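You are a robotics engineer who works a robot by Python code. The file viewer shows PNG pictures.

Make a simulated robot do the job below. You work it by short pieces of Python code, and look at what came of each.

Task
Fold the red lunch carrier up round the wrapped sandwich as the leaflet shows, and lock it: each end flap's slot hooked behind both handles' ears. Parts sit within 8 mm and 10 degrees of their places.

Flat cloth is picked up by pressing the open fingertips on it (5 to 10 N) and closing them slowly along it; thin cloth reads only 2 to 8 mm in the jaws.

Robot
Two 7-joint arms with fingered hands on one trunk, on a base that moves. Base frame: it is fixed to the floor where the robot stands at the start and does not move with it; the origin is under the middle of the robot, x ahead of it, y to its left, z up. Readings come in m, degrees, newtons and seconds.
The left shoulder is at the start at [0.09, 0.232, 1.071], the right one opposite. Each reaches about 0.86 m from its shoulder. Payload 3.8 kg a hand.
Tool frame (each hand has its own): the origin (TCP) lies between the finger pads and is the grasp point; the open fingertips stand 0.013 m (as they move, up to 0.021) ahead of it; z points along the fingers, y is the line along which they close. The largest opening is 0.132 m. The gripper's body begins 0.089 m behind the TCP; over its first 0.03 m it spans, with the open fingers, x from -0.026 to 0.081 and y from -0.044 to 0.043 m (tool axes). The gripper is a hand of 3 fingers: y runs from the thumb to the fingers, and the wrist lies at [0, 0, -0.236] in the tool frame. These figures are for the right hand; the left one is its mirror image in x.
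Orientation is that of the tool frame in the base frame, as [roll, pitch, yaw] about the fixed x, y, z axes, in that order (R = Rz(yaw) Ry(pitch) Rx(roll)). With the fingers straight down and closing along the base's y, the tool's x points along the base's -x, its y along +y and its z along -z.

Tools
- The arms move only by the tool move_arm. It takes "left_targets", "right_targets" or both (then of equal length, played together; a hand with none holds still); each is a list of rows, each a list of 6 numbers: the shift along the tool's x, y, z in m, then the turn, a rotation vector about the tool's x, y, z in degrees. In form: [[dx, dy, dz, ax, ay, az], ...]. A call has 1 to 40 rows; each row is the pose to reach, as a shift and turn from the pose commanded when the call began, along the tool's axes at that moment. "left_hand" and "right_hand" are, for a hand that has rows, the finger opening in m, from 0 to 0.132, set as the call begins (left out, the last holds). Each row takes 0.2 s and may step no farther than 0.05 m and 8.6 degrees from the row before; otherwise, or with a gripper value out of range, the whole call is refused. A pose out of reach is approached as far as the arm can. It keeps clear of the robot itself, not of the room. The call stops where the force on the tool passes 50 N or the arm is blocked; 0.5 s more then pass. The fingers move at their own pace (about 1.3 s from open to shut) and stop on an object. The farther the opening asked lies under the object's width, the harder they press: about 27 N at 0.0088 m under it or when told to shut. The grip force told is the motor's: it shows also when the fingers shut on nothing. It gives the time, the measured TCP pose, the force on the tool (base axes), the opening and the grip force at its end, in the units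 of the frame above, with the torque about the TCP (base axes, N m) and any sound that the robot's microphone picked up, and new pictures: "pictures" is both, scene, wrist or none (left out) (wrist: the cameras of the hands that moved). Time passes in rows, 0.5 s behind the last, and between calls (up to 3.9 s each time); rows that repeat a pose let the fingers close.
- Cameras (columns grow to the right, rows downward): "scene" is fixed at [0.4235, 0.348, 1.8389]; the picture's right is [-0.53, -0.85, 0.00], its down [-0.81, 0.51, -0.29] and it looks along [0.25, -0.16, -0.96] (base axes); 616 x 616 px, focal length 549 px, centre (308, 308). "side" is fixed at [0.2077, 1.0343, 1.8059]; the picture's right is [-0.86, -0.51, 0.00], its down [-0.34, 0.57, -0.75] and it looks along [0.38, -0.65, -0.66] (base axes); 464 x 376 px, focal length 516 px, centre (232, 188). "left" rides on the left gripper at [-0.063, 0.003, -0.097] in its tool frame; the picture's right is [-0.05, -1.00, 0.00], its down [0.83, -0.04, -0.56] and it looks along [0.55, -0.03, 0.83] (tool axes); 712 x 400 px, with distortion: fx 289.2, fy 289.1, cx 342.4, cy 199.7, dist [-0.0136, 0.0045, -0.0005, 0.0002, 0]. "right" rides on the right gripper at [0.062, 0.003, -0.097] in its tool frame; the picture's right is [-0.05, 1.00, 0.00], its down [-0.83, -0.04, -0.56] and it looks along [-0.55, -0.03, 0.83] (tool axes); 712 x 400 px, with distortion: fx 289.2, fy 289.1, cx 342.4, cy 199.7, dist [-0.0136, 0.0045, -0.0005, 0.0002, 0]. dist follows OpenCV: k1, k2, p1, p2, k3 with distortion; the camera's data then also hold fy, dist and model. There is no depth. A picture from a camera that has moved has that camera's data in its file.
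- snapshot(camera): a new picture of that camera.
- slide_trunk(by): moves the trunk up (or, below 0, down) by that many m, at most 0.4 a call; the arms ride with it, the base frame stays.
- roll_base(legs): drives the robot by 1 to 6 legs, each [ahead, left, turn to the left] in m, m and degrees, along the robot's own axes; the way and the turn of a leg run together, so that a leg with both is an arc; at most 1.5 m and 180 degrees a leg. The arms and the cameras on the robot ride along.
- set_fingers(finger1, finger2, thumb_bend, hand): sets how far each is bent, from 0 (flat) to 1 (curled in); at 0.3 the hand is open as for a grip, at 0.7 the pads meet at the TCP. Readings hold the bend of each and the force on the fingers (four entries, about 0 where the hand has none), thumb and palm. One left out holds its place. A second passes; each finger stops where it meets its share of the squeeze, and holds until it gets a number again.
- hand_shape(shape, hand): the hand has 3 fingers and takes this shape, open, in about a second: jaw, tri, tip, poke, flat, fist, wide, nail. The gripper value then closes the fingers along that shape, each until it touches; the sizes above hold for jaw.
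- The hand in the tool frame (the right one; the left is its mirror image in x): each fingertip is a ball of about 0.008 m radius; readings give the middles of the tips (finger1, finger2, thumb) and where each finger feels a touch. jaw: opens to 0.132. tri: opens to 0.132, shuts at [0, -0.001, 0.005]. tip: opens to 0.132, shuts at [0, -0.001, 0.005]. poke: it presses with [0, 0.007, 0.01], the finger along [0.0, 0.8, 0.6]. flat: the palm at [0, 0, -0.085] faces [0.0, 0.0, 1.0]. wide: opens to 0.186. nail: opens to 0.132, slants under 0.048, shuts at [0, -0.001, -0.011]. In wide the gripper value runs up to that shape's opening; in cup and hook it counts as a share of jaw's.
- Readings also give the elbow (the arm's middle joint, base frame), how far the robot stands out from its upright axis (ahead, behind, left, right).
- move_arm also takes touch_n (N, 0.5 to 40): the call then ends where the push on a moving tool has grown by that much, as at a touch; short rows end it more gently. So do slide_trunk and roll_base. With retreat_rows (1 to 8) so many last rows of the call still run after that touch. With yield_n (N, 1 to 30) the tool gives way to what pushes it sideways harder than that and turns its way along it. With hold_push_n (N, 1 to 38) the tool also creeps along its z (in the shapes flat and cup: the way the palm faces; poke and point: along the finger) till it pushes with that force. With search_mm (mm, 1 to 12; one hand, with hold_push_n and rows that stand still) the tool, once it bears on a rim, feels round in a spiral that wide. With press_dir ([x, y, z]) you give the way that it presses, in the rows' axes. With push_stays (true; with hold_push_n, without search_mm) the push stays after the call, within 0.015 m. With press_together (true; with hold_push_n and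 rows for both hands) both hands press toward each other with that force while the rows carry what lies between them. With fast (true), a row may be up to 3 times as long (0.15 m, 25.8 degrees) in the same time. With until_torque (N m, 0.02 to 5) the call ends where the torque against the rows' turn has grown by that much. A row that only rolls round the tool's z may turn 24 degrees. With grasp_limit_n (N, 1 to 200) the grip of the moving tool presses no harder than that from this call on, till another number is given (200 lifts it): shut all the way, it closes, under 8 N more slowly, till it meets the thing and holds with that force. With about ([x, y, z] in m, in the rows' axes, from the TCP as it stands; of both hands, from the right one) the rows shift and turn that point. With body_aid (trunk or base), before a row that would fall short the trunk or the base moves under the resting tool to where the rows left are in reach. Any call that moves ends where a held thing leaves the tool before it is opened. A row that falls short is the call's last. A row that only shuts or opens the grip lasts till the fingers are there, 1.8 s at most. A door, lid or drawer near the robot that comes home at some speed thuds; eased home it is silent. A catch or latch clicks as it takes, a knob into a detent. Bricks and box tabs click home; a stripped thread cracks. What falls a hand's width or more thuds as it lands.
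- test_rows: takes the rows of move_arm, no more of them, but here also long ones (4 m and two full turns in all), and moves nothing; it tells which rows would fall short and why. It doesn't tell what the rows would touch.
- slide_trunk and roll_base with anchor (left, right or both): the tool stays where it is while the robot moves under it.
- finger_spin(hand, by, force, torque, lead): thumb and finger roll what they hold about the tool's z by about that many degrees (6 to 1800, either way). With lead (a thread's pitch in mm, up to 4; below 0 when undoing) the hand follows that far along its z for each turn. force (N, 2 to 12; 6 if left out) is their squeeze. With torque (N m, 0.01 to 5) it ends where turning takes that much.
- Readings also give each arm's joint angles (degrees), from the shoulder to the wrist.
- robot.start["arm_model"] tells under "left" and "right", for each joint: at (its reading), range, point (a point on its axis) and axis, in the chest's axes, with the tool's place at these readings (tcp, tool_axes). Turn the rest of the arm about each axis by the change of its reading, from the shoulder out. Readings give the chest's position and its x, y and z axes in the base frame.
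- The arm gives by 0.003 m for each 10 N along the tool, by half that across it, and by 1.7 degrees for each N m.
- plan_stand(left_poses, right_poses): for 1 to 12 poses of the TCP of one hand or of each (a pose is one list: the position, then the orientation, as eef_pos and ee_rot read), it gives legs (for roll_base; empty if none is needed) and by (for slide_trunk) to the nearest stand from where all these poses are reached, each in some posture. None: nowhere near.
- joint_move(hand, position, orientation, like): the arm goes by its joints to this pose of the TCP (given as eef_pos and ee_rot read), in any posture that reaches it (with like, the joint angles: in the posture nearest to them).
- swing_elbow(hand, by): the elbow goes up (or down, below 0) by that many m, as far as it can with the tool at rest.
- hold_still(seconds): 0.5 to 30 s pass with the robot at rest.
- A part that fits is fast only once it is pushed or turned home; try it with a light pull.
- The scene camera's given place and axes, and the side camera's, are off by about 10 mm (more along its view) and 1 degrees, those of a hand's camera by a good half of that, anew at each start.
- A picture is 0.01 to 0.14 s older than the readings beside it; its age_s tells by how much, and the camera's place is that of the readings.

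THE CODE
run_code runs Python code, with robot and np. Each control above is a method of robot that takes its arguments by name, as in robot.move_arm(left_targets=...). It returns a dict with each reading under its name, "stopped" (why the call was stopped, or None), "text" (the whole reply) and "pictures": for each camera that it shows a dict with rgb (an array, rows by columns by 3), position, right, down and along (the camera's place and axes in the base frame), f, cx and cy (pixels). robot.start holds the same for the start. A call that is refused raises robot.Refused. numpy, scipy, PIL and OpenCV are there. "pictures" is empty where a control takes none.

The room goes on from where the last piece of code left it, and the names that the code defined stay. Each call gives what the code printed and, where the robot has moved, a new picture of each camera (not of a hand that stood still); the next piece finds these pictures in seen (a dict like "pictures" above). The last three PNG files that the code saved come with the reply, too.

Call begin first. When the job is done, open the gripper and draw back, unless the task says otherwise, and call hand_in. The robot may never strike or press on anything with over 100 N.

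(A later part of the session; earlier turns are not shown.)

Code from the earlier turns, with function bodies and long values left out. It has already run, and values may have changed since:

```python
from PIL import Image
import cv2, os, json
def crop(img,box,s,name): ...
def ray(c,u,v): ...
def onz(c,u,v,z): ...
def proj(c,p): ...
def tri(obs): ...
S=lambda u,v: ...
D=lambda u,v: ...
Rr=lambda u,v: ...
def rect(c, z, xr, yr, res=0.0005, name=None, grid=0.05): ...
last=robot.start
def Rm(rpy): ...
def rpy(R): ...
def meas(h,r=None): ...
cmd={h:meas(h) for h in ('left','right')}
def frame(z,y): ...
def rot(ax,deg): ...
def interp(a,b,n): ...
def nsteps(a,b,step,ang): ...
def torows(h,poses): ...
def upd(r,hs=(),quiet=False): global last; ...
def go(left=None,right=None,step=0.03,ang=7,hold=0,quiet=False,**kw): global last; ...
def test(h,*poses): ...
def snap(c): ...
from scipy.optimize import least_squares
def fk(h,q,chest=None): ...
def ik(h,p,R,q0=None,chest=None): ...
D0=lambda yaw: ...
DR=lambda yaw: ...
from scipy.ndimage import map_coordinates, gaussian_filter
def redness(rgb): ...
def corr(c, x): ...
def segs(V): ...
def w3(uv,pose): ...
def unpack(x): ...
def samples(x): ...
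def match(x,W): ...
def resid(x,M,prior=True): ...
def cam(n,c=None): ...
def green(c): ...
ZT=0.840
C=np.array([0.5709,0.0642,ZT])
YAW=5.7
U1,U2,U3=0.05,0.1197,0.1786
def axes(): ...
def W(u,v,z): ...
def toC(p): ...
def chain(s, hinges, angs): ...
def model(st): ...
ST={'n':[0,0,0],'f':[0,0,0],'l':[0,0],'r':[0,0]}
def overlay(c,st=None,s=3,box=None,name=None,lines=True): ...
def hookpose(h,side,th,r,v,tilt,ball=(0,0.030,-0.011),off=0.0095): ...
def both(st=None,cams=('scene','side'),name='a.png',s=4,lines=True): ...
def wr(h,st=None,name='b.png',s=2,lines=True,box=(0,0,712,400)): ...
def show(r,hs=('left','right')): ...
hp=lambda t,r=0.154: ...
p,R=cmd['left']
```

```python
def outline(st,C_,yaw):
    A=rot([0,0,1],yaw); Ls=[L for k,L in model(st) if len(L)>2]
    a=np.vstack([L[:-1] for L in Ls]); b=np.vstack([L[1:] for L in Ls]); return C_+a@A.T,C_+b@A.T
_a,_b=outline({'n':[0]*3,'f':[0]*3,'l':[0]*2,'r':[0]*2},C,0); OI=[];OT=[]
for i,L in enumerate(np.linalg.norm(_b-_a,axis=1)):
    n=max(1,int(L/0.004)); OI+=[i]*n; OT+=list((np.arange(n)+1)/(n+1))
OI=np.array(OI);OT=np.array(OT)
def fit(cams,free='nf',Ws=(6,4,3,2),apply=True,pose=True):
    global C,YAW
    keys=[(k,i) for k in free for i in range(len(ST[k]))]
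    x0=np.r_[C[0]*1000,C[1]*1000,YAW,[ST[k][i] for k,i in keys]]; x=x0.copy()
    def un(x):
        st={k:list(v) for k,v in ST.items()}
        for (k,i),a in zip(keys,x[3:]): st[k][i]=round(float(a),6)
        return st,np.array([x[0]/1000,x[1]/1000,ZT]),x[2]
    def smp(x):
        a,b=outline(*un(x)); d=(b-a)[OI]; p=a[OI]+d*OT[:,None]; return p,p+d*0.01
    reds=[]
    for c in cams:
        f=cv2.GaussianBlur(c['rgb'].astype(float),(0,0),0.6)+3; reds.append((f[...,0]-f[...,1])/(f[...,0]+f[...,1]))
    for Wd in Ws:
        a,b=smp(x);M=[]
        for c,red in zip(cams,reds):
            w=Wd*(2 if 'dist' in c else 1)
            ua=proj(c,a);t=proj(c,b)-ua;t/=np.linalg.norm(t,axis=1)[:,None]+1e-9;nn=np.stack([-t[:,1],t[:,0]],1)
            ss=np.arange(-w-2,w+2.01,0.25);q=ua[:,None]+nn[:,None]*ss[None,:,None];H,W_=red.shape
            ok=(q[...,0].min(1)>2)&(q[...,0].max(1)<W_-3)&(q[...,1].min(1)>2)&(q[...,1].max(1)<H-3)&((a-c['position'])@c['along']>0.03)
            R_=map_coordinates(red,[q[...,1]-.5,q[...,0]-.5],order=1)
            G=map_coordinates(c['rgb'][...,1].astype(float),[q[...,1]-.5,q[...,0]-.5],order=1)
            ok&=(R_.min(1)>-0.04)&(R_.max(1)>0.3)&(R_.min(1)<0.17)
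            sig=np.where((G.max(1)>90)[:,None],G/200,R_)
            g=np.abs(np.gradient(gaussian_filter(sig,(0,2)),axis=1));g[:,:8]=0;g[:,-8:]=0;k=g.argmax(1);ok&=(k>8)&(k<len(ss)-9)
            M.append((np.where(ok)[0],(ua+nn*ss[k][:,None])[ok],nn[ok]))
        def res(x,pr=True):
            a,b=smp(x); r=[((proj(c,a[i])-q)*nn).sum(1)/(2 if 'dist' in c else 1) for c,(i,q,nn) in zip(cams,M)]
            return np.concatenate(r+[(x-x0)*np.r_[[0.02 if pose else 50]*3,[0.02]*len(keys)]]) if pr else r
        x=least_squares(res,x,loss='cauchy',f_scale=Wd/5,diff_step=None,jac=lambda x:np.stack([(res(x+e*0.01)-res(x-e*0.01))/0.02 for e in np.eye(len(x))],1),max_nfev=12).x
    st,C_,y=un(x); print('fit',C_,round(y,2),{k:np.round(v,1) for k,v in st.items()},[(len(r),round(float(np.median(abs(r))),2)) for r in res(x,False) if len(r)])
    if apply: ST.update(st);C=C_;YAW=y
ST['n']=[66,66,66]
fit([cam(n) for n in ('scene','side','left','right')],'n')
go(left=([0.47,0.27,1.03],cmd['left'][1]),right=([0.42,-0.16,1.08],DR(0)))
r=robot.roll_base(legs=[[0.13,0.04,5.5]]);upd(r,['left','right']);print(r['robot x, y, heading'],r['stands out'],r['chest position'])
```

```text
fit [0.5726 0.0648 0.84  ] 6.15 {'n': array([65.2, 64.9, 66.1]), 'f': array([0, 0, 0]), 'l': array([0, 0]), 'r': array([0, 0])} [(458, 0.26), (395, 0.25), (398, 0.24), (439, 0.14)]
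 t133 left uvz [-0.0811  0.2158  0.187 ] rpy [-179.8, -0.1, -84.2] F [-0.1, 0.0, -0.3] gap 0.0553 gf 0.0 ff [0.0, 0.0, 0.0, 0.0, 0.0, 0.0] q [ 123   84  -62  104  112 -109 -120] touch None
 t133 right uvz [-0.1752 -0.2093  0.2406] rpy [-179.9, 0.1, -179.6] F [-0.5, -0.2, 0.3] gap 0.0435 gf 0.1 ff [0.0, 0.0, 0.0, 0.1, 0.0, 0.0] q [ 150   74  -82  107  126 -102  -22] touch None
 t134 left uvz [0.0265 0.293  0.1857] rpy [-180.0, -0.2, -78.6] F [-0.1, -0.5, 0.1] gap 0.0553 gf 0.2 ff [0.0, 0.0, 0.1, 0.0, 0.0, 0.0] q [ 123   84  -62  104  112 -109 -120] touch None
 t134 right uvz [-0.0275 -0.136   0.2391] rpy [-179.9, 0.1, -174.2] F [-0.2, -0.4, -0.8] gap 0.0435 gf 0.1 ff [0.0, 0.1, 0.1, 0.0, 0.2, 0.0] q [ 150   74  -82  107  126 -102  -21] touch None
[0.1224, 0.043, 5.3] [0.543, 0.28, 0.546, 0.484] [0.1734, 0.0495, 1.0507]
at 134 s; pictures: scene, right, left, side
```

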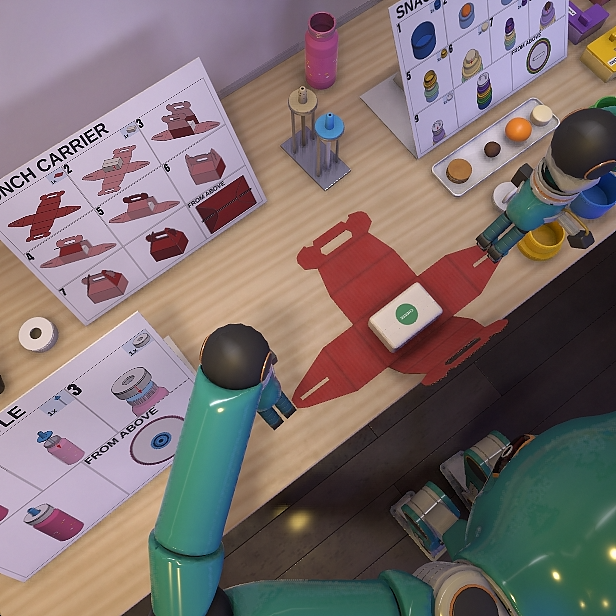

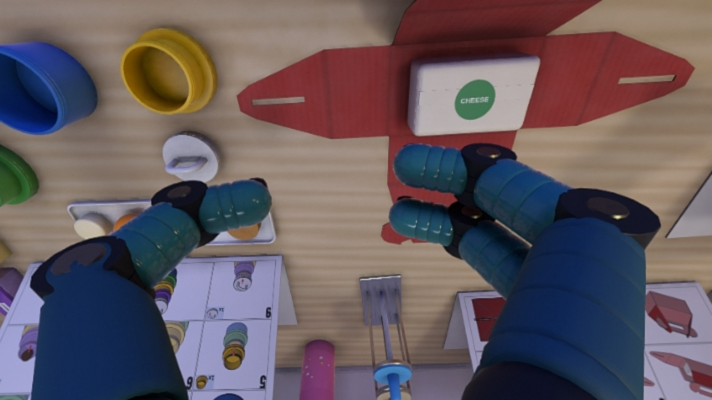

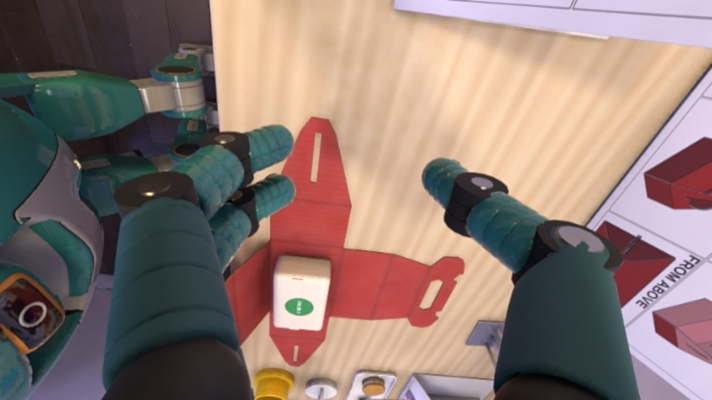

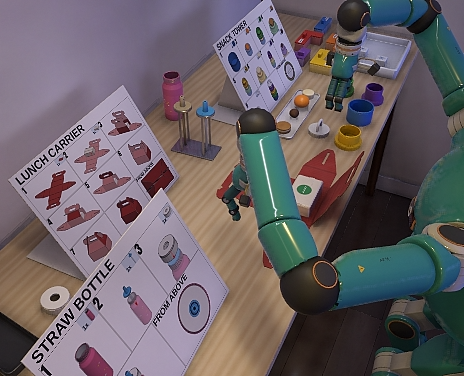

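```python
fit([cam('left'),cam('right')],'n',apply=False)
fit([cam('scene'),cam('side')],'n',apply=False)
path=[hookpose('right',1,0,0.21,-0.056,5)]
path=[(path[0][0]+[0,0,0.10],path[0][1])]+path+[hookpose('right',1,th,0.165,-0.056,10) for th in range(0,111,15)]
test('right',*path)
q=None
for p,R in path:
    q,e=ik('right',p,R,q);print(p,np.round(q),round(e,2),toC(fk('right',q)[2][3]))
```

```text
fit [0.5731 0.0641 0.84  ] 6.26 {'n': array([64.6, 56.5, 66.1]), 'f': array([0, 0, 0]), 'l': array([0, 0]), 'r': array([0, 0])} [(399, 0.43), (329, 0.15)]
fit [0.5722 0.0646 0.84  ] 6.22 {'n': array([64.7, 65.7, 66. ]), 'f': array([0, 0, 0]), 'l': array([0, 0]), 'r': array([0, 0])} [(528, 0.03), (253, 0.22)]
right hand would fall short: row 1, 2 (row 1: the arm is stretched; short by 0.009 m and 2.0 degrees; another posture of the arm reaches the last pose; with body_aid the robot looks for a place from which the rows are in reach)
right fingertips at the last pose, as now bent (base frame): [[0.595, 0.022, 1.003], [0.596, -0.002, 1.003], [0.536, 0.003, 1.015]]
[0.8065 0.0337 0.9232] [ 130.   19.  -89.   11.  107. -101.   20.] 4.34 [-0.044  -0.1289  0.272 ]
[0.8065 0.0337 0.8232] [122.  19. -90.  15. 106. -93.  22.] 0.0 [-0.0373 -0.1397  0.2217]
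[0.7611 0.0288 0.8259] [121.  32. -89.  43. 109. -93.  36.] 0.0 [-0.031  -0.2097  0.2401]
[0.758  0.0285 0.8689] [125.  33. -88.  44. 110. -96.  37.] 0.0 [-0.0333 -0.2126  0.2631]
[0.7439 0.027  0.9096] [128.  36. -87.  50. 112. -99.  41.] 0.0 [-0.038  -0.2264  0.2872]
[0.7197 0.0244 0.9453] [ 131.   41.  -86.   58.  114. -101.   46.] 0.0 [-0.0456 -0.2467  0.3096]
[0.6873 0.0209 0.9735] [ 134.   46.  -85.   68.  117. -102.   53.] 0.0 [-0.0555 -0.2696  0.3285]
[0.6486 0.0167 0.9923] [ 136.   50.  -83.   79.  119. -101.   60.] 0.0 [-0.0668 -0.2923  0.3428]
[0.6065 0.0122 1.0004] [ 138.   55.  -82.   90.  122. -100.   67.] 0.0 [-0.0781 -0.3131  0.3524]
[0.5637 0.0075 0.9972] [138.  58. -81. 101. 124. -97.  74.] 0.0 [-0.088  -0.3305  0.3574]
at 134 s; pictures: scene, side
```

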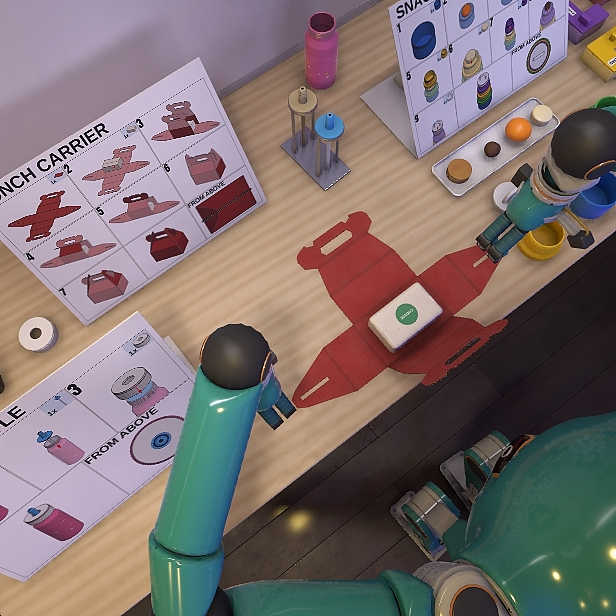

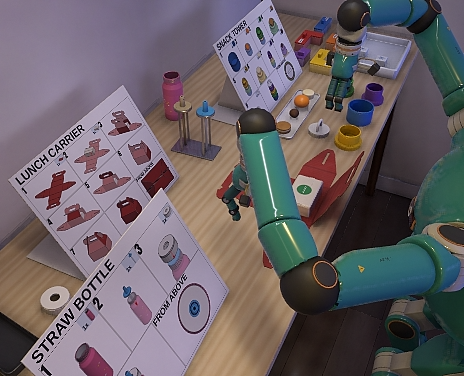

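```python
r=robot.roll_base(legs=[[0.04,0.0,0]]);upd(r,['left','right'],quiet=True);print(r['robot x, y, heading'])
fit([cam('left'),cam('right'),cam('scene')],'n')
RL=axes()@frame([0,-np.sin(0.35),-np.cos(0.35)],[-1,0,0])
go(left=[(W(0,0.2,0.12),RL),(W(0,0.125,0.06),RL),(W(0,0.125,0.03),RL)],step=0.02)
go(left=(W(0,0.125,0.012),RL),step=0.002,touch_n=2.5)
go(left=cmd['left'],hold=5,hold_push_n=5,push_stays=True)
p,R=hookpose('right',1,0,0.198,0,4,off=-0.008)
go(right=[(W(0.08,-0.08,0.2),R),(p+[0,0,0.08],R)])
go(right=(p+[0,0,0.012],R),step=0.015)
r=go(right=(p+[0,0,-0.004],R),step=0.0015,touch_n=2.5)
r=go(right=cmd['right'],hold=5,hold_push_n=3)
wr('right')
```

```text
[0.1665, 0.047, 5.4]
fit [0.5722 0.0644 0.84  ] 6.25 {'n': array([63.9, 66.3, 66.3]), 'f': array([0, 0, 0]), 'l': array([0, 0]), 'r': array([0, 0])} [(342, 0.64), (249, 0.21), (568, 0.09)]
 t139 left uvz [0.0008 0.1248 0.0291] rpy [179.8, -20.0, -83.8] F [-0.1, 0.9, 0.5] gap 0.0553 gf 0.1 ff [0.1, 0.0, 0.0, 0.0, 0.1, 0.0] q [ 106   76  -66  129  102  -70 -102] touch None
STOPPED: stopped in row 6 (left hand): the force on the tool changed by as much as was asked; the commanded pose now lies on the row's line, as far along as the tool got
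 t141 left uvz [-0.0007  0.1265  0.0209] rpy [179.7, -19.9, -83.8] F [-0.2, -0.3, 0.2] gap 0.0553 gf 0.0 ff [0.5, 0.0, 0.0, 0.1, 0.0, 0.0] q [ 105   76  -67  130  100  -69 -102] touch [[-0.0157, 0.036, 0.0147], None, None]
 t142 left uvz [-0.0013  0.1235  0.0193] rpy [179.7, -19.7, -83.6] F [0.3, 2.0, 3.4] gap 0.0556 gf 0.2 ff [3.7, 0.0, 0.0, 0.0, 0.1, 0.0] q [ 105   76  -67  130  100  -70 -102] touch [[-0.0161, 0.0348, 0.0141], None, None]
 t147 right uvz [ 0.2182 -0.0015  0.0798] rpy [-175.9, 0.1, 96.4] F [-0.5, 0.0, -0.2] gap 0.0435 gf 0.0 ff [0.1, 0.1, 0.0, 0.0, 0.0, 0.0] q [ 136   29 -100   44  121  -91   41] touch None
 t148 right uvz [ 0.2192 -0.0006  0.0117] rpy [-176.0, -0.1, 96.3] F [0.4, 0.6, 1.1] gap 0.0435 gf 0.0 ff [0.0, 0.1, 0.0, 0.0, 0.0, 0.0] q [ 131   29 -103   49  120  -83   42] touch None
STOPPED: stopped in row 11 (right hand): the force on the tool changed by as much as was asked; the commanded pose now lies on the row's line, as far along as the tool got
 t151 right uvz [ 0.2192 -0.0012  0.0004] rpy [-176.0, -0.1, 96.3] F [-0.6, 0.5, 0.0] gap 0.0436 gf 0.1 ff [0.1, 0.0, 0.1, 0.1, 0.0, 0.0] q [ 130   28 -103   49  120  -82   42] touch None
 t152 right uvz [ 0.22   -0.0008 -0.0014] rpy [-176.2, -0.1, 96.4] F [0.6, -0.1, 2.8] gap 0.0436 gf 0.1 ff [2.1, 0.7, 0.1, 0.0, 0.0, 0.0] q [ 130   28 -103   49  119  -82   43] touch [[0.0107, 0.0259, -0.0034], [-0.0121, 0.027, -0.003], None]
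at 152 s; pictures: scene, right, left, side, b.png
```

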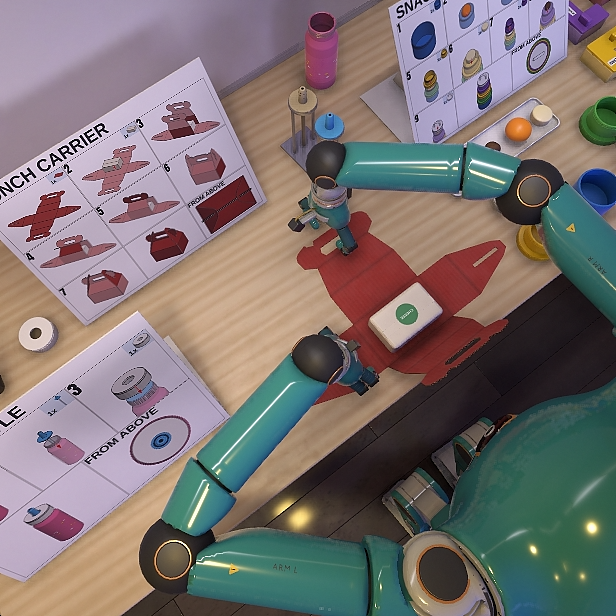

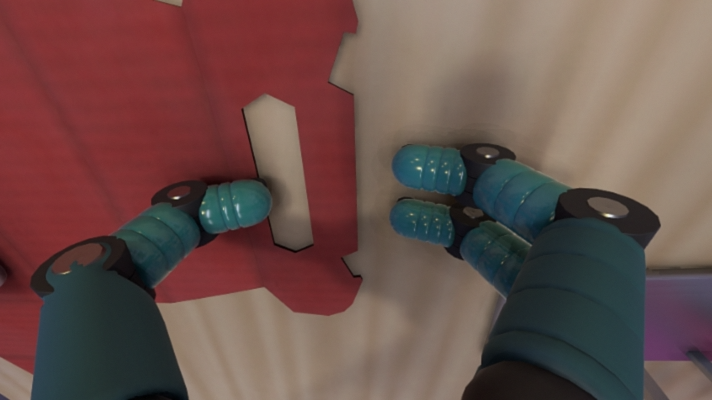

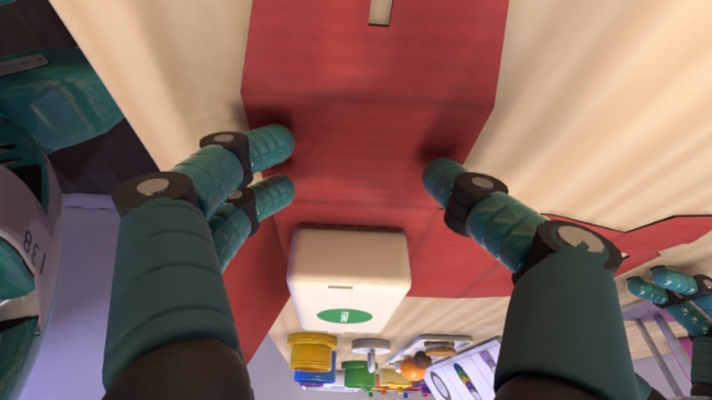

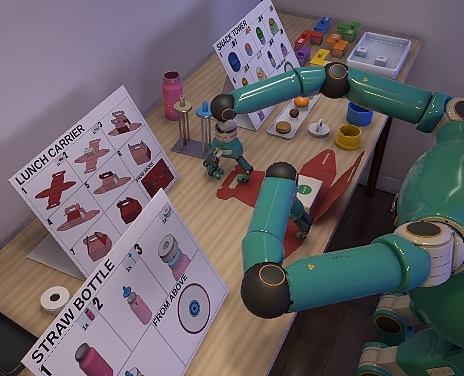

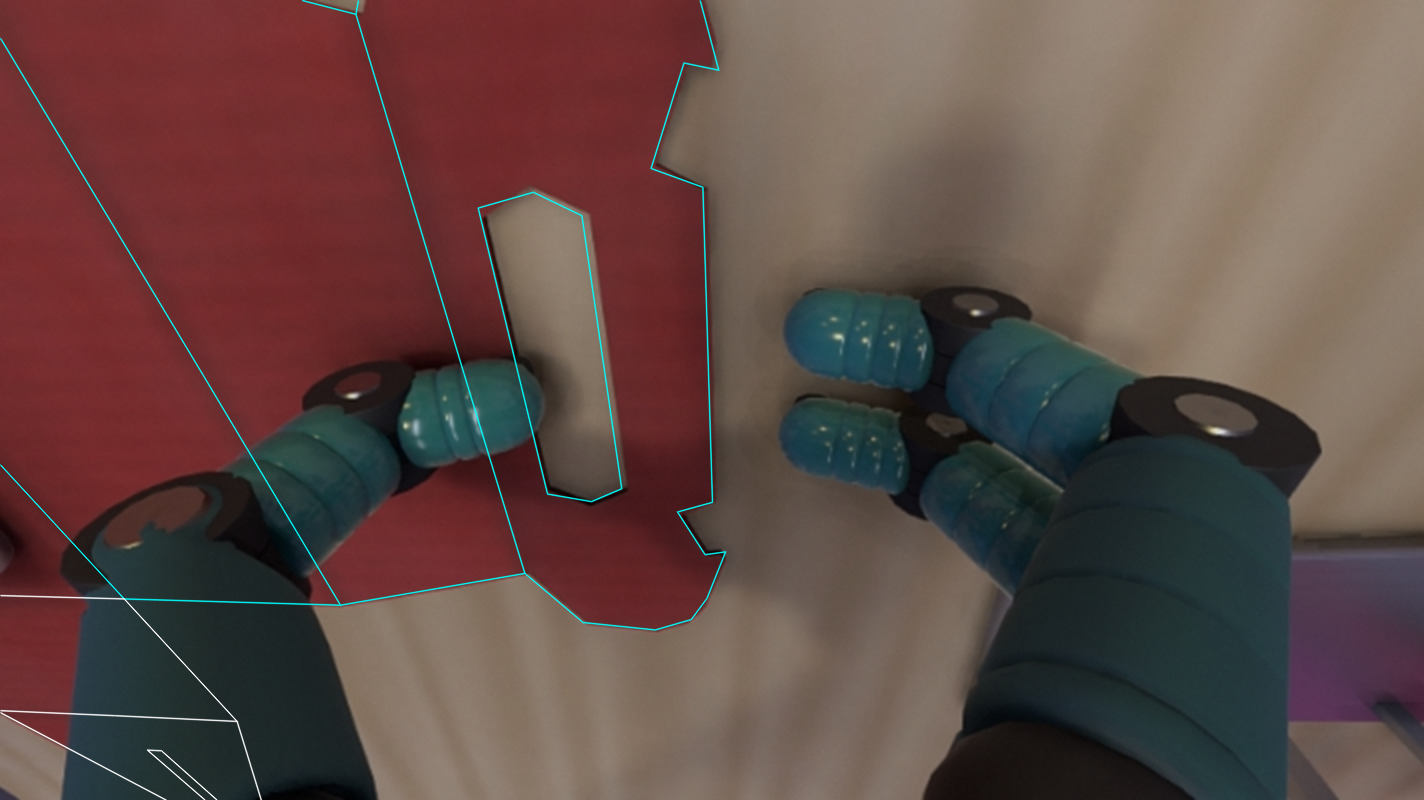

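```python
def dC(du,dv,dz): return axes()@np.array([du,dv,dz])
def rel(h,du=0,dv=0,dz=0): return (cmd[h][0]+dC(du,dv,dz),cmd[h][1])
go(right=rel('right',-0.013),step=0.002,hold_push_n=3)
ims=[]
for i in range(4):
    r=go(right=rel('right',-0.0025),step=0.001,hold_push_n=3); print(r['left_ft_force'])
    ims.append(overlay(cam('right'),s=3,box=(230,60,470,320),lines=True))
Image.fromarray(np.vstack([np.hstack(ims[:2]),np.hstack(ims[2:])])).save('a.png')
```

```text
t154 right uvz [ 0.2059 -0.0013 -0.001 ] rpy [-176.0, 0.0, 96.3] F [0.7, -0.9, 2.6] gap 0.0437 gf 0.0 ff [0.5, 1.6, 0.0, 0.0, 0.1, 0.0] q [ 131   31 -103   56  119  -81   46] touch [[0.0122, 0.0255, -0.0037], [-0.0105, 0.0262, -0.0036], None]
 t155 right uvz [ 0.2049  0.0002 -0.0008] rpy [-176.0, 0.0, 96.3] F [0.9, -0.6, 2.2] gap 0.0437 gf 0.0 ff [0.0, 2.7, 0.1, 0.1, 0.0, 0.1] q [ 131   31 -103   57  119  -80   47] touch [None, [-0.0106, 0.0256, -0.0019], None]
[0.9, 0.0, 3.8]
 t156 right uvz [ 0.2018 -0.0004 -0.0007] rpy [-176.3, 0.0, 96.3] F [3.2, 0.2, 3.8] gap 0.0443 gf 0.1 ff [1.2, 4.0, 0.0, 0.0, 0.1, 0.0] q [ 131   32 -103   58  119  -80   47] touch [[0.0135, 0.0269, -0.003], [-0.0101, 0.0276, -0.0031], None]
[1.2, -0.1, 5.4]
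 t157 right uvz [ 0.1998 -0.0013  0.0003] rpy [-176.3, 0.0, 96.2] F [4.5, 0.0, 3.5] gap 0.0443 gf 0.0 ff [2.8, 3.0, 0.1, 0.0, 0.1, 0.1] q [ 131   32 -103   59  118  -80   48] touch [[0.0132, 0.0282, -0.003], [-0.011, 0.0267, -0.0039], None]
[0.0, 0.5, 6.0]
 t158 right uvz [ 0.1972 -0.0005 -0.0007] rpy [-176.2, 0.0, 96.1] F [3.6, -0.5, 1.9] gap 0.0429 gf 0.1 ff [2.6, 2.2, 0.0, 0.0, 0.0, 0.0] q [ 131   33 -103   60  118  -80   48] touch [[0.014, 0.0262, -0.003], [-0.01, 0.0262, -0.0032], None]
[-1.2, 0.2, 3.9]
at 158 s; pictures: scene, right, side, a.png
```

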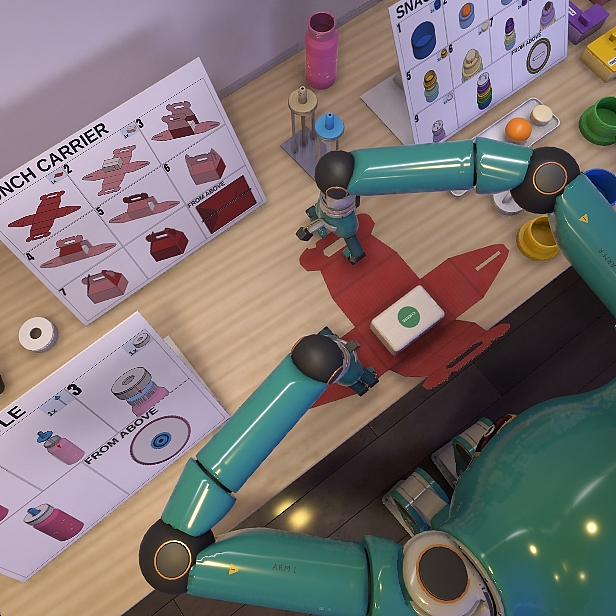

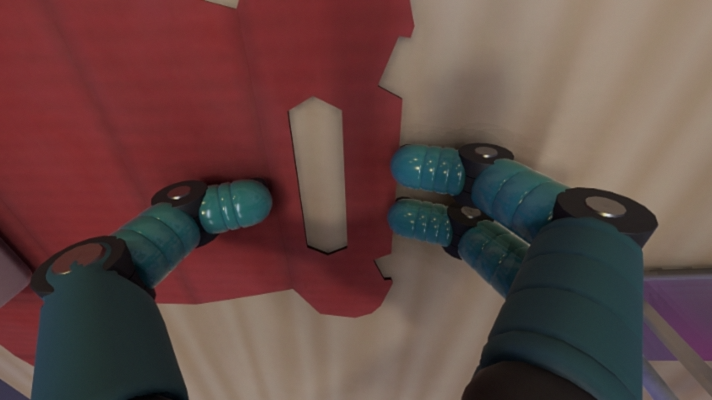

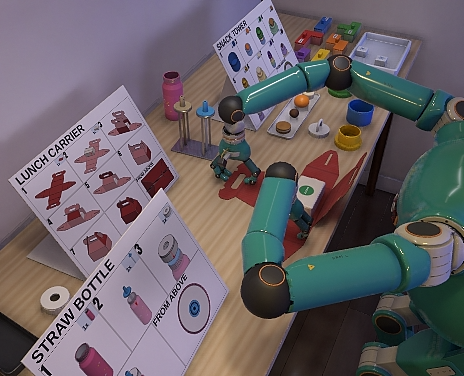

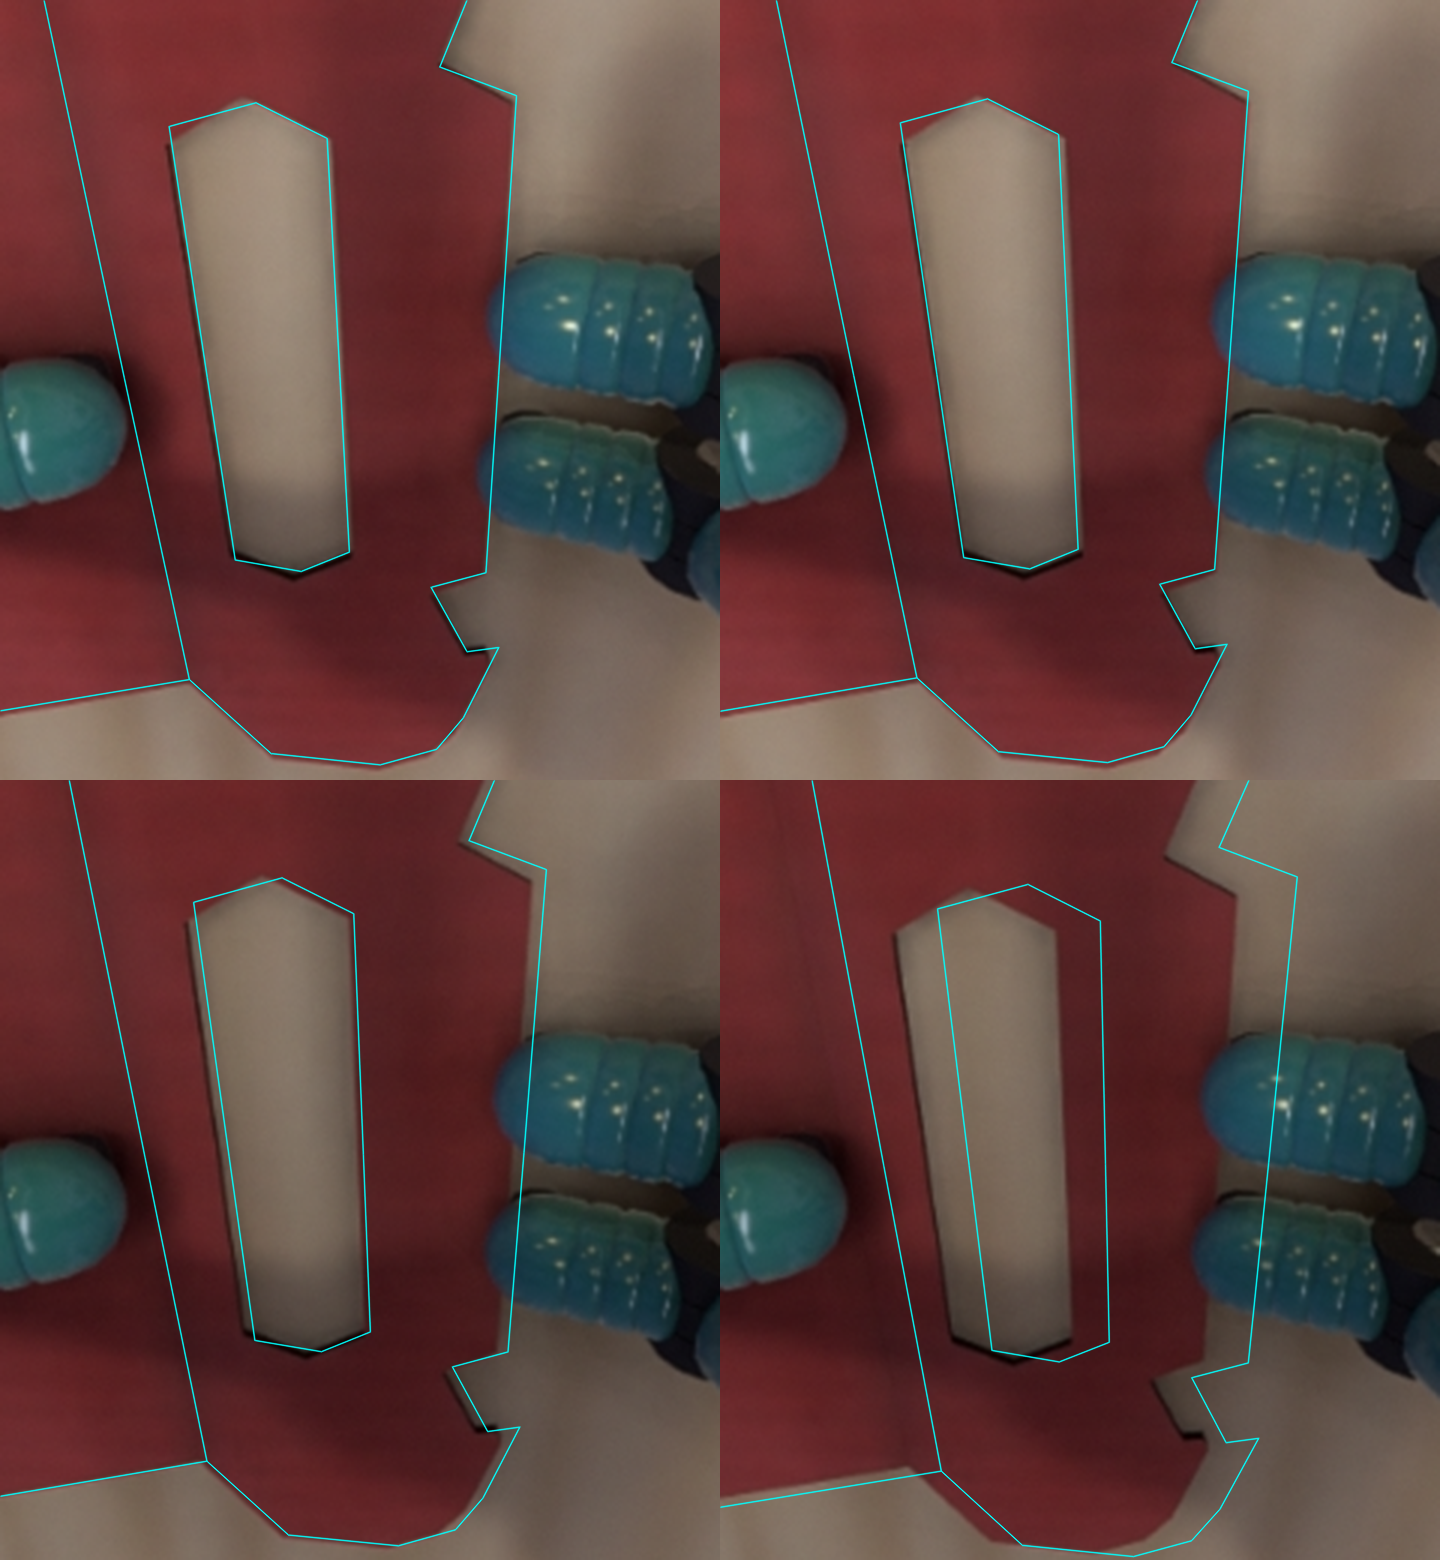

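```python
go(right=[rel('right',0.006,0,0.001),rel('right',0.008,0,0.03)],step=0.006)
fit([cam('scene'),cam('side'),cam('right')],'n')
RF=axes()@frame([0,0,-1],[1,0,0])
go(right=(W(0.219+0.001,0,0.02),RF),right_hand=0.019,hold=4)
print(last['right_fingertips'])
r=go(right=(W(0.220,0,-0.006),RF),step=0.0015,touch_n=2.5)
r=go(right=cmd['right'],hold=6,hold_push_n=3)
wr('right')
```

```text
t160 right uvz [0.2041 0.0002 0.0283] rpy [-176.1, 0.0, 96.3] F [-0.2, -0.3, -0.7] gap 0.0434 gf 0.0 ff [0.0, 0.0, 0.0, 0.0, 0.0, 0.0] q [ 133   32 -101   56  119  -84   46] touch None
fit [0.5659 0.0644 0.84  ] 5.43 {'n': array([64.8, 66.2, 65.4]), 'f': array([0, 0, 0]), 'l': array([0, 0]), 'r': array([0, 0])} [(432, 0.23), (331, 0.05), (117, 0.24)]
 t161 right uvz [ 0.2203 -0.0003  0.0191] rpy [-179.6, 0.2, 95.4] F [-0.7, 0.3, -0.7] gap 0.0186 gf 0.0 ff [0.0, 0.0, 0.0, 0.1, 0.1, 0.1] q [ 133   33 -102   59  116  -80   49] touch None
[[0.0124, 0.0155, -0.0122], [-0.0117, 0.0162, -0.0106], [-0.0004, -0.018, -0.0121]]
STOPPED: stopped in row 18 (right hand): the force on the tool changed by as much as was asked; the commanded pose now lies on the row's line, as far along as the tool got
 t165 right uvz [ 0.2203  0.0005 -0.0019] rpy [-179.6, 0.2, 95.4] F [0.4, -1.2, 0.5] gap 0.0185 gf 0.0 ff [0.2, 0.0, 0.0, 0.1, 0.3, 0.0] q [ 131   33 -102   59  115  -78   50] touch [None, None, [-0.0004, -0.0179, -0.0033]]
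 t167 right uvz [ 0.2202  0.0005 -0.002 ] rpy [-179.7, 0.2, 95.4] F [-0.1, -0.6, 3.8] gap 0.0188 gf 0.2 ff [1.1, 2.3, 0.0, 0.1, 0.8, 0.0] q [ 131   33 -102   59  115  -78   50] touch [[0.0126, 0.0182, -0.0031], [-0.0113, 0.016, -0.0027], [0.0001, -0.0181, -0.002]]
at 167 s; pictures: scene, right, side, b.png
```

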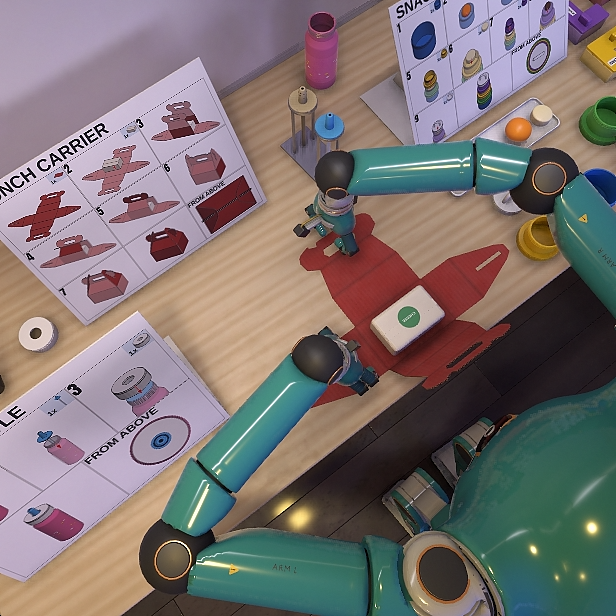

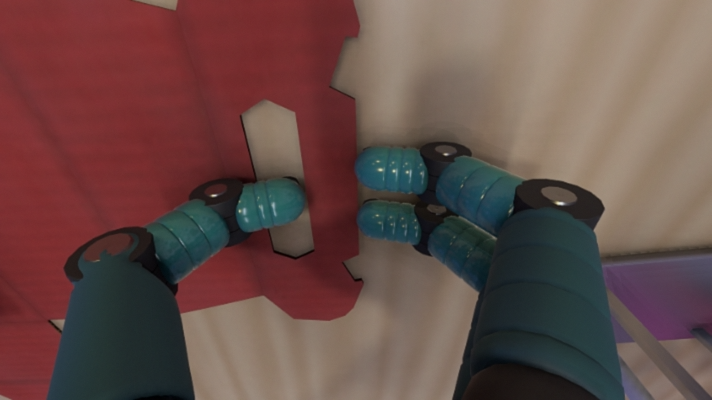

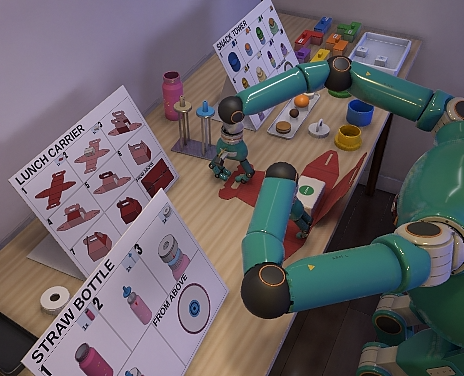

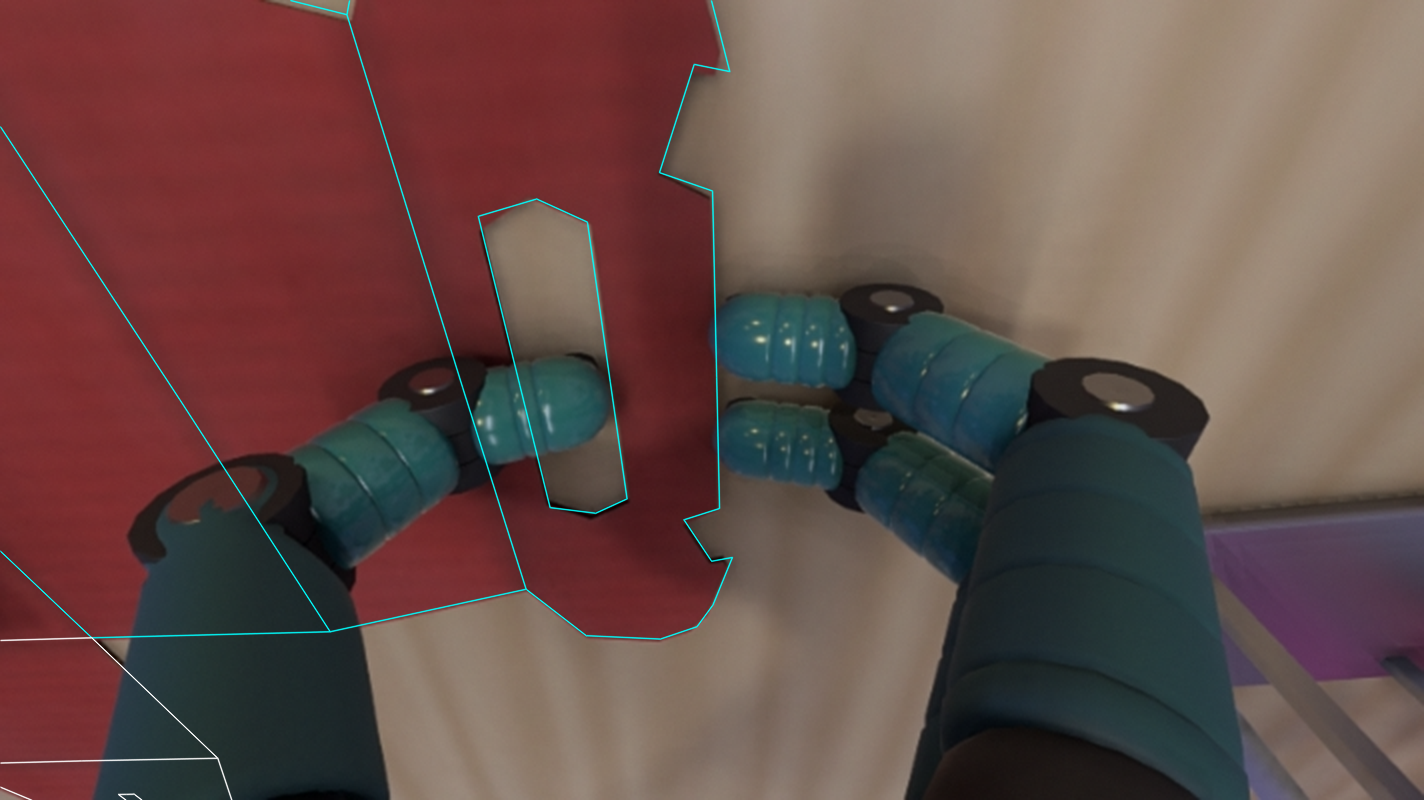

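```python
r=go(right=cmd['right'],hold=8,right_hand=0.0,grasp_limit_n=5,hold_push_n=3);print(r['right_fingertips'])
wr('right',name='a.png')
G0=cmd['right']
def about(pose,pt,ax,deg,degR=None):
    Rr=rot(axes()@np.array(ax,float),deg); R2=Rr if degR is None else rot(axes()@np.array(ax,float),degR)
    return pt+Rr@(pose[0]-pt),R2@pose[1]
HF=W(U1,0,0.001)
go(right=[about(G0,HF,[0,-1,0],t) for t in (1,2,3,4,5,6,7,8)],step=0.004)
wr('right',{**ST,'f':[8,8,8]})
```

```text
t169 right uvz [ 0.2207  0.0004 -0.002 ] rpy [-179.7, 0.2, 95.4] F [1.7, 1.0, 2.6] gap 0.0138 gf 4.9 ff [3.5, 3.5, 0.0, 0.0, 4.1, 0.0] q [ 131   33 -102   59  114  -78   50] touch [[0.0116, 0.011, -0.004], [-0.0105, 0.0111, -0.004], [-0.0008, -0.0105, -0.0044]]
[[0.0121, 0.0156, -0.0116], [-0.0115, 0.0152, -0.0104], [-0.0002, -0.016, -0.0127]]
 t171 right uvz [0.219  0.0004 0.0177] rpy [172.1, 0.0, 95.2] F [1.8, -0.9, -0.2] gap 0.0141 gf 5.4 ff [2.1, 2.6, 0.1, 0.0, 3.4, 0.0] q [ 135   38 -103   72  108  -72   59] touch [[0.0125, 0.01, -0.0039], [-0.011, 0.0102, -0.0037], [-0.0009, -0.0096, -0.0035]]
at 171 s; pictures: scene, right, side, a.png, b.png
```

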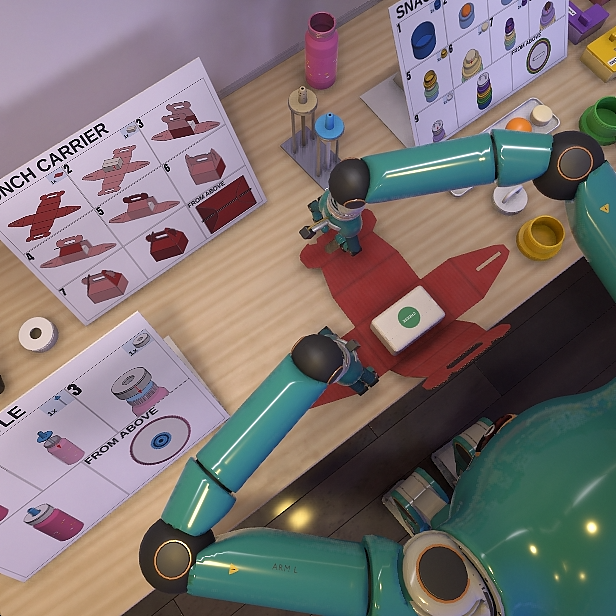

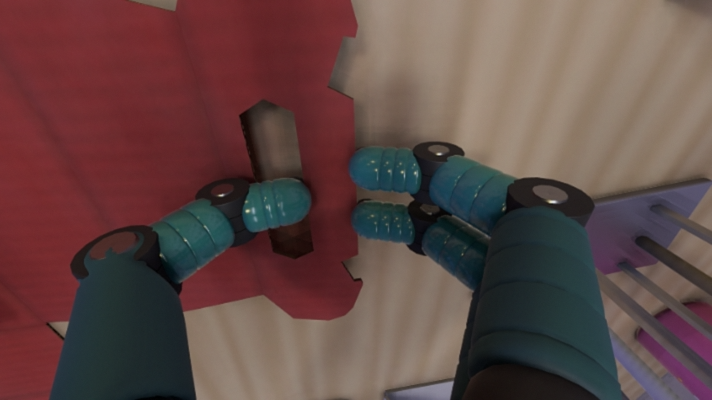

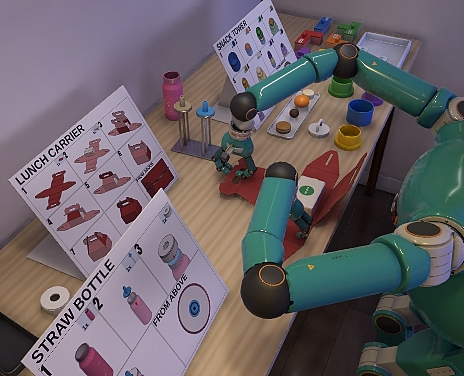

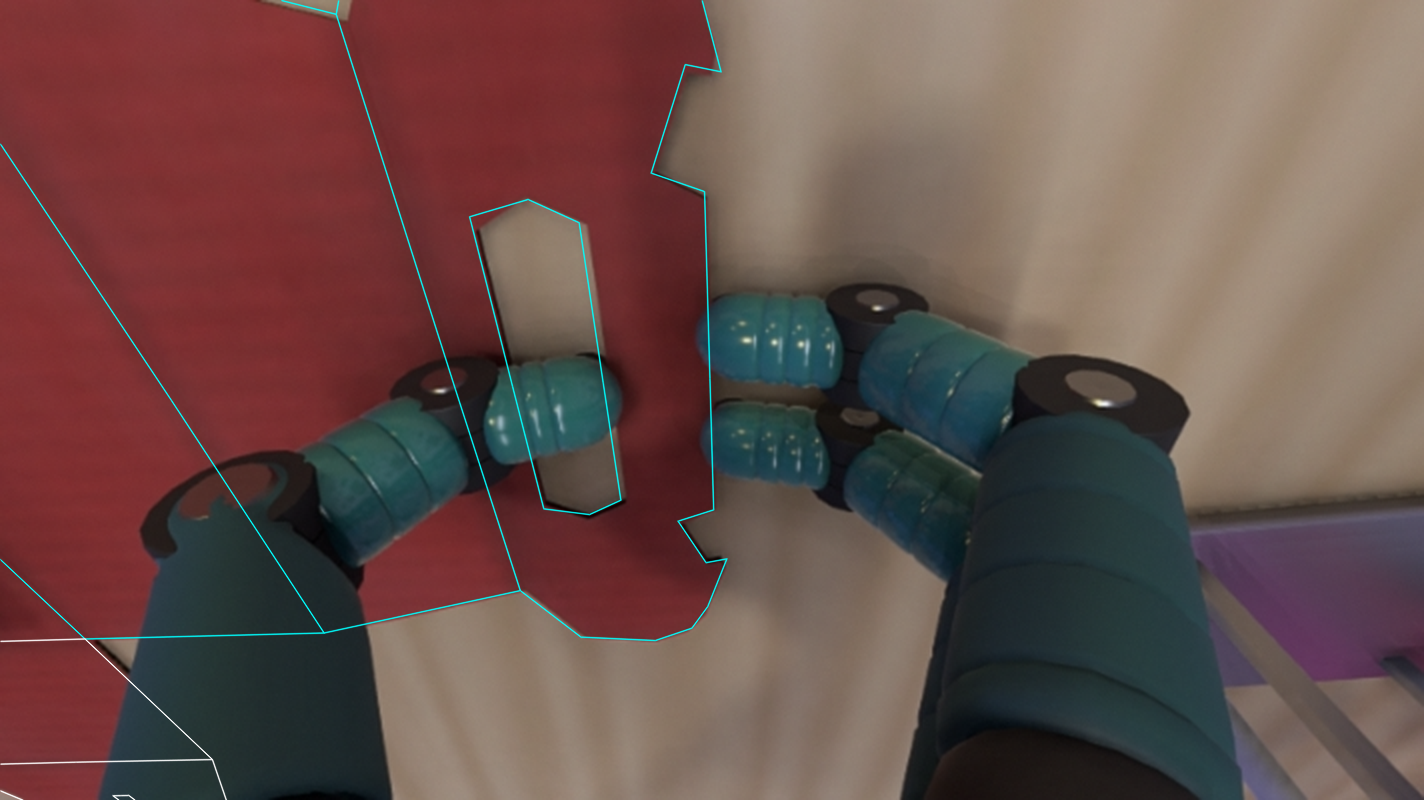

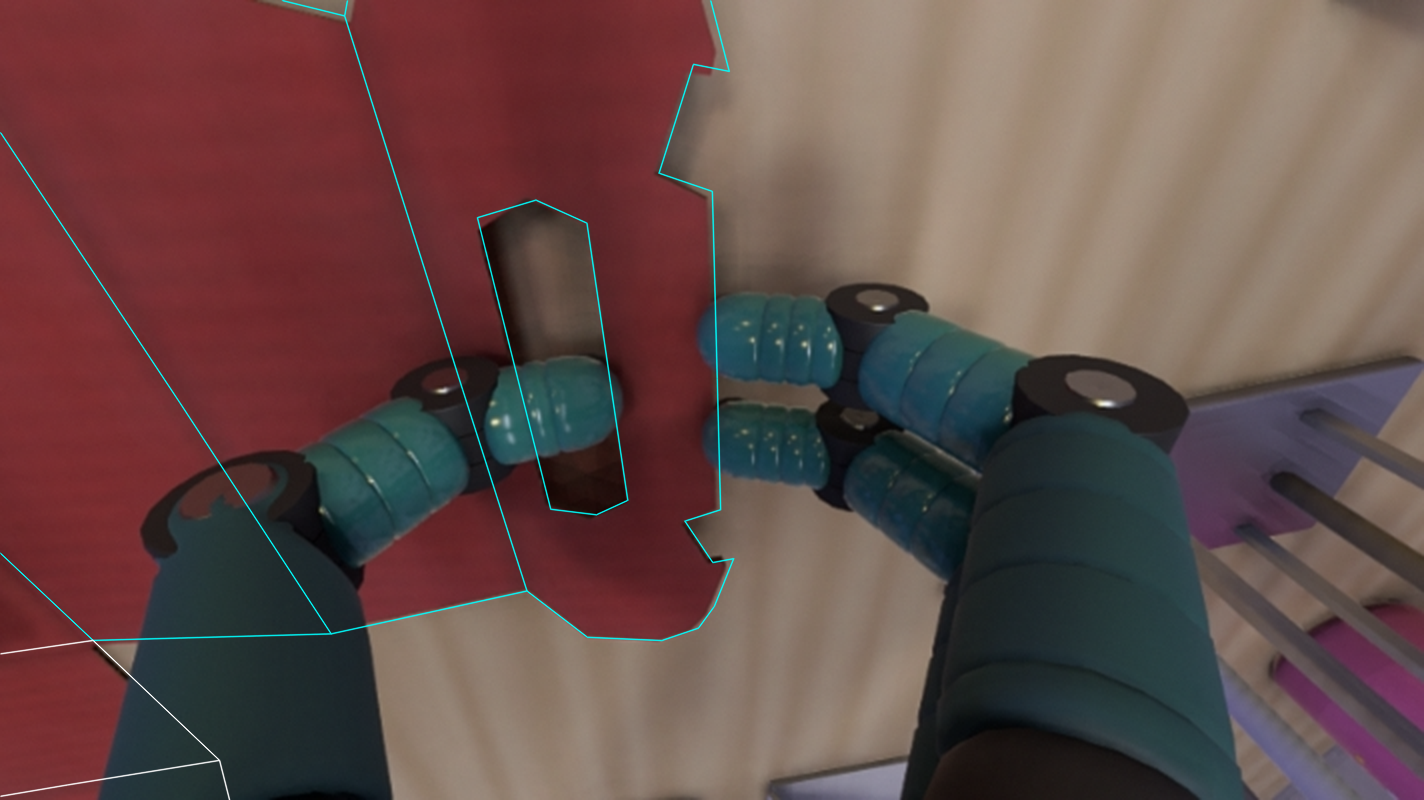

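```python
def arc(G,H,ax,t,shr=0.0015,degR=None):
    p,R=about(G,H,ax,t,degR); a=axes()@np.array(ax,float); d=p-H; d-=a*(d@a); d/=np.linalg.norm(d)
    return p-d*shr*min(1,abs(t)/30),R
path=[arc(G0,HF,[0,-1,0],t) for t in range(10,63,2)]
q=None
for p,R in path[::4]+path[-1:]:
    q,e=ik('right',p,R,q);pts=fk('right',q)[2];print(np.round(q),round(e,2),toC(pts[3]),toC(pts[5]))
test('right',*path[::3])
r=go(right=path[:11],step=0.007)
wr('right',{**ST,'f':[30,30,30]})
```

```text
[ 136.   39. -103.   74.  107.  -71.   60.] 0.0 [ 0.0008 -0.2316  0.3213] [0.1783 0.0013 0.2605]
[ 140.   42. -105.   85.  100.  -67.   70.] 0.0 [-0.0101 -0.2471  0.3467] [0.1406 0.0013 0.2757]
[ 144.   45. -106.   95.   91.  -65.   80.] 0.0 [-0.0217 -0.2583  0.3686] [0.1011 0.0013 0.2855]
[ 148.   47. -107.  104.   82.  -65.   91.] 0.0 [-0.0327 -0.2658  0.3862] [0.0608 0.0013 0.2897]
[ 151.   48. -108.  112.   73.  -67.  102.] 0.0 [-0.0416 -0.2692  0.3995] [0.0205 0.0013 0.2884]
[ 153.   48. -108.  120.   64.  -72.  112.] 0.0 [-0.0479 -0.2674  0.4095] [-0.0192  0.0013  0.2815]
[ 155.   46. -109.  127.   56.  -79.  121.] 0.0 [-0.0513 -0.2586  0.4168] [-0.0576  0.0013  0.2691]
[ 156.   45. -109.  130.   53.  -83.  126.] 0.0 [-0.0521 -0.2509  0.4197] [-0.076   0.0013  0.2609]
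every row is in reach
right fingertips at the last pose, as now bent (base frame): [[0.704, 0.089, 0.999], [0.706, 0.065, 0.999], [0.687, 0.075, 0.973]]
STOPPED: stopped in row 11 (right hand): the held thing left the tool; the commanded pose is now the measured one
 t173 right uvz [0.2007 0.0009 0.0692] rpy [154.6, -0.3, 95.4] F [-0.5, -0.4, 0.3] gap 0.0021 gf 0.1 ff [0.0, 0.0, 0.1, 0.0, 0.0, 0.0] q [ 145   45 -107   95   92  -63   80] touch None
at 173 s; pictures: scene, right, side, b.png
```

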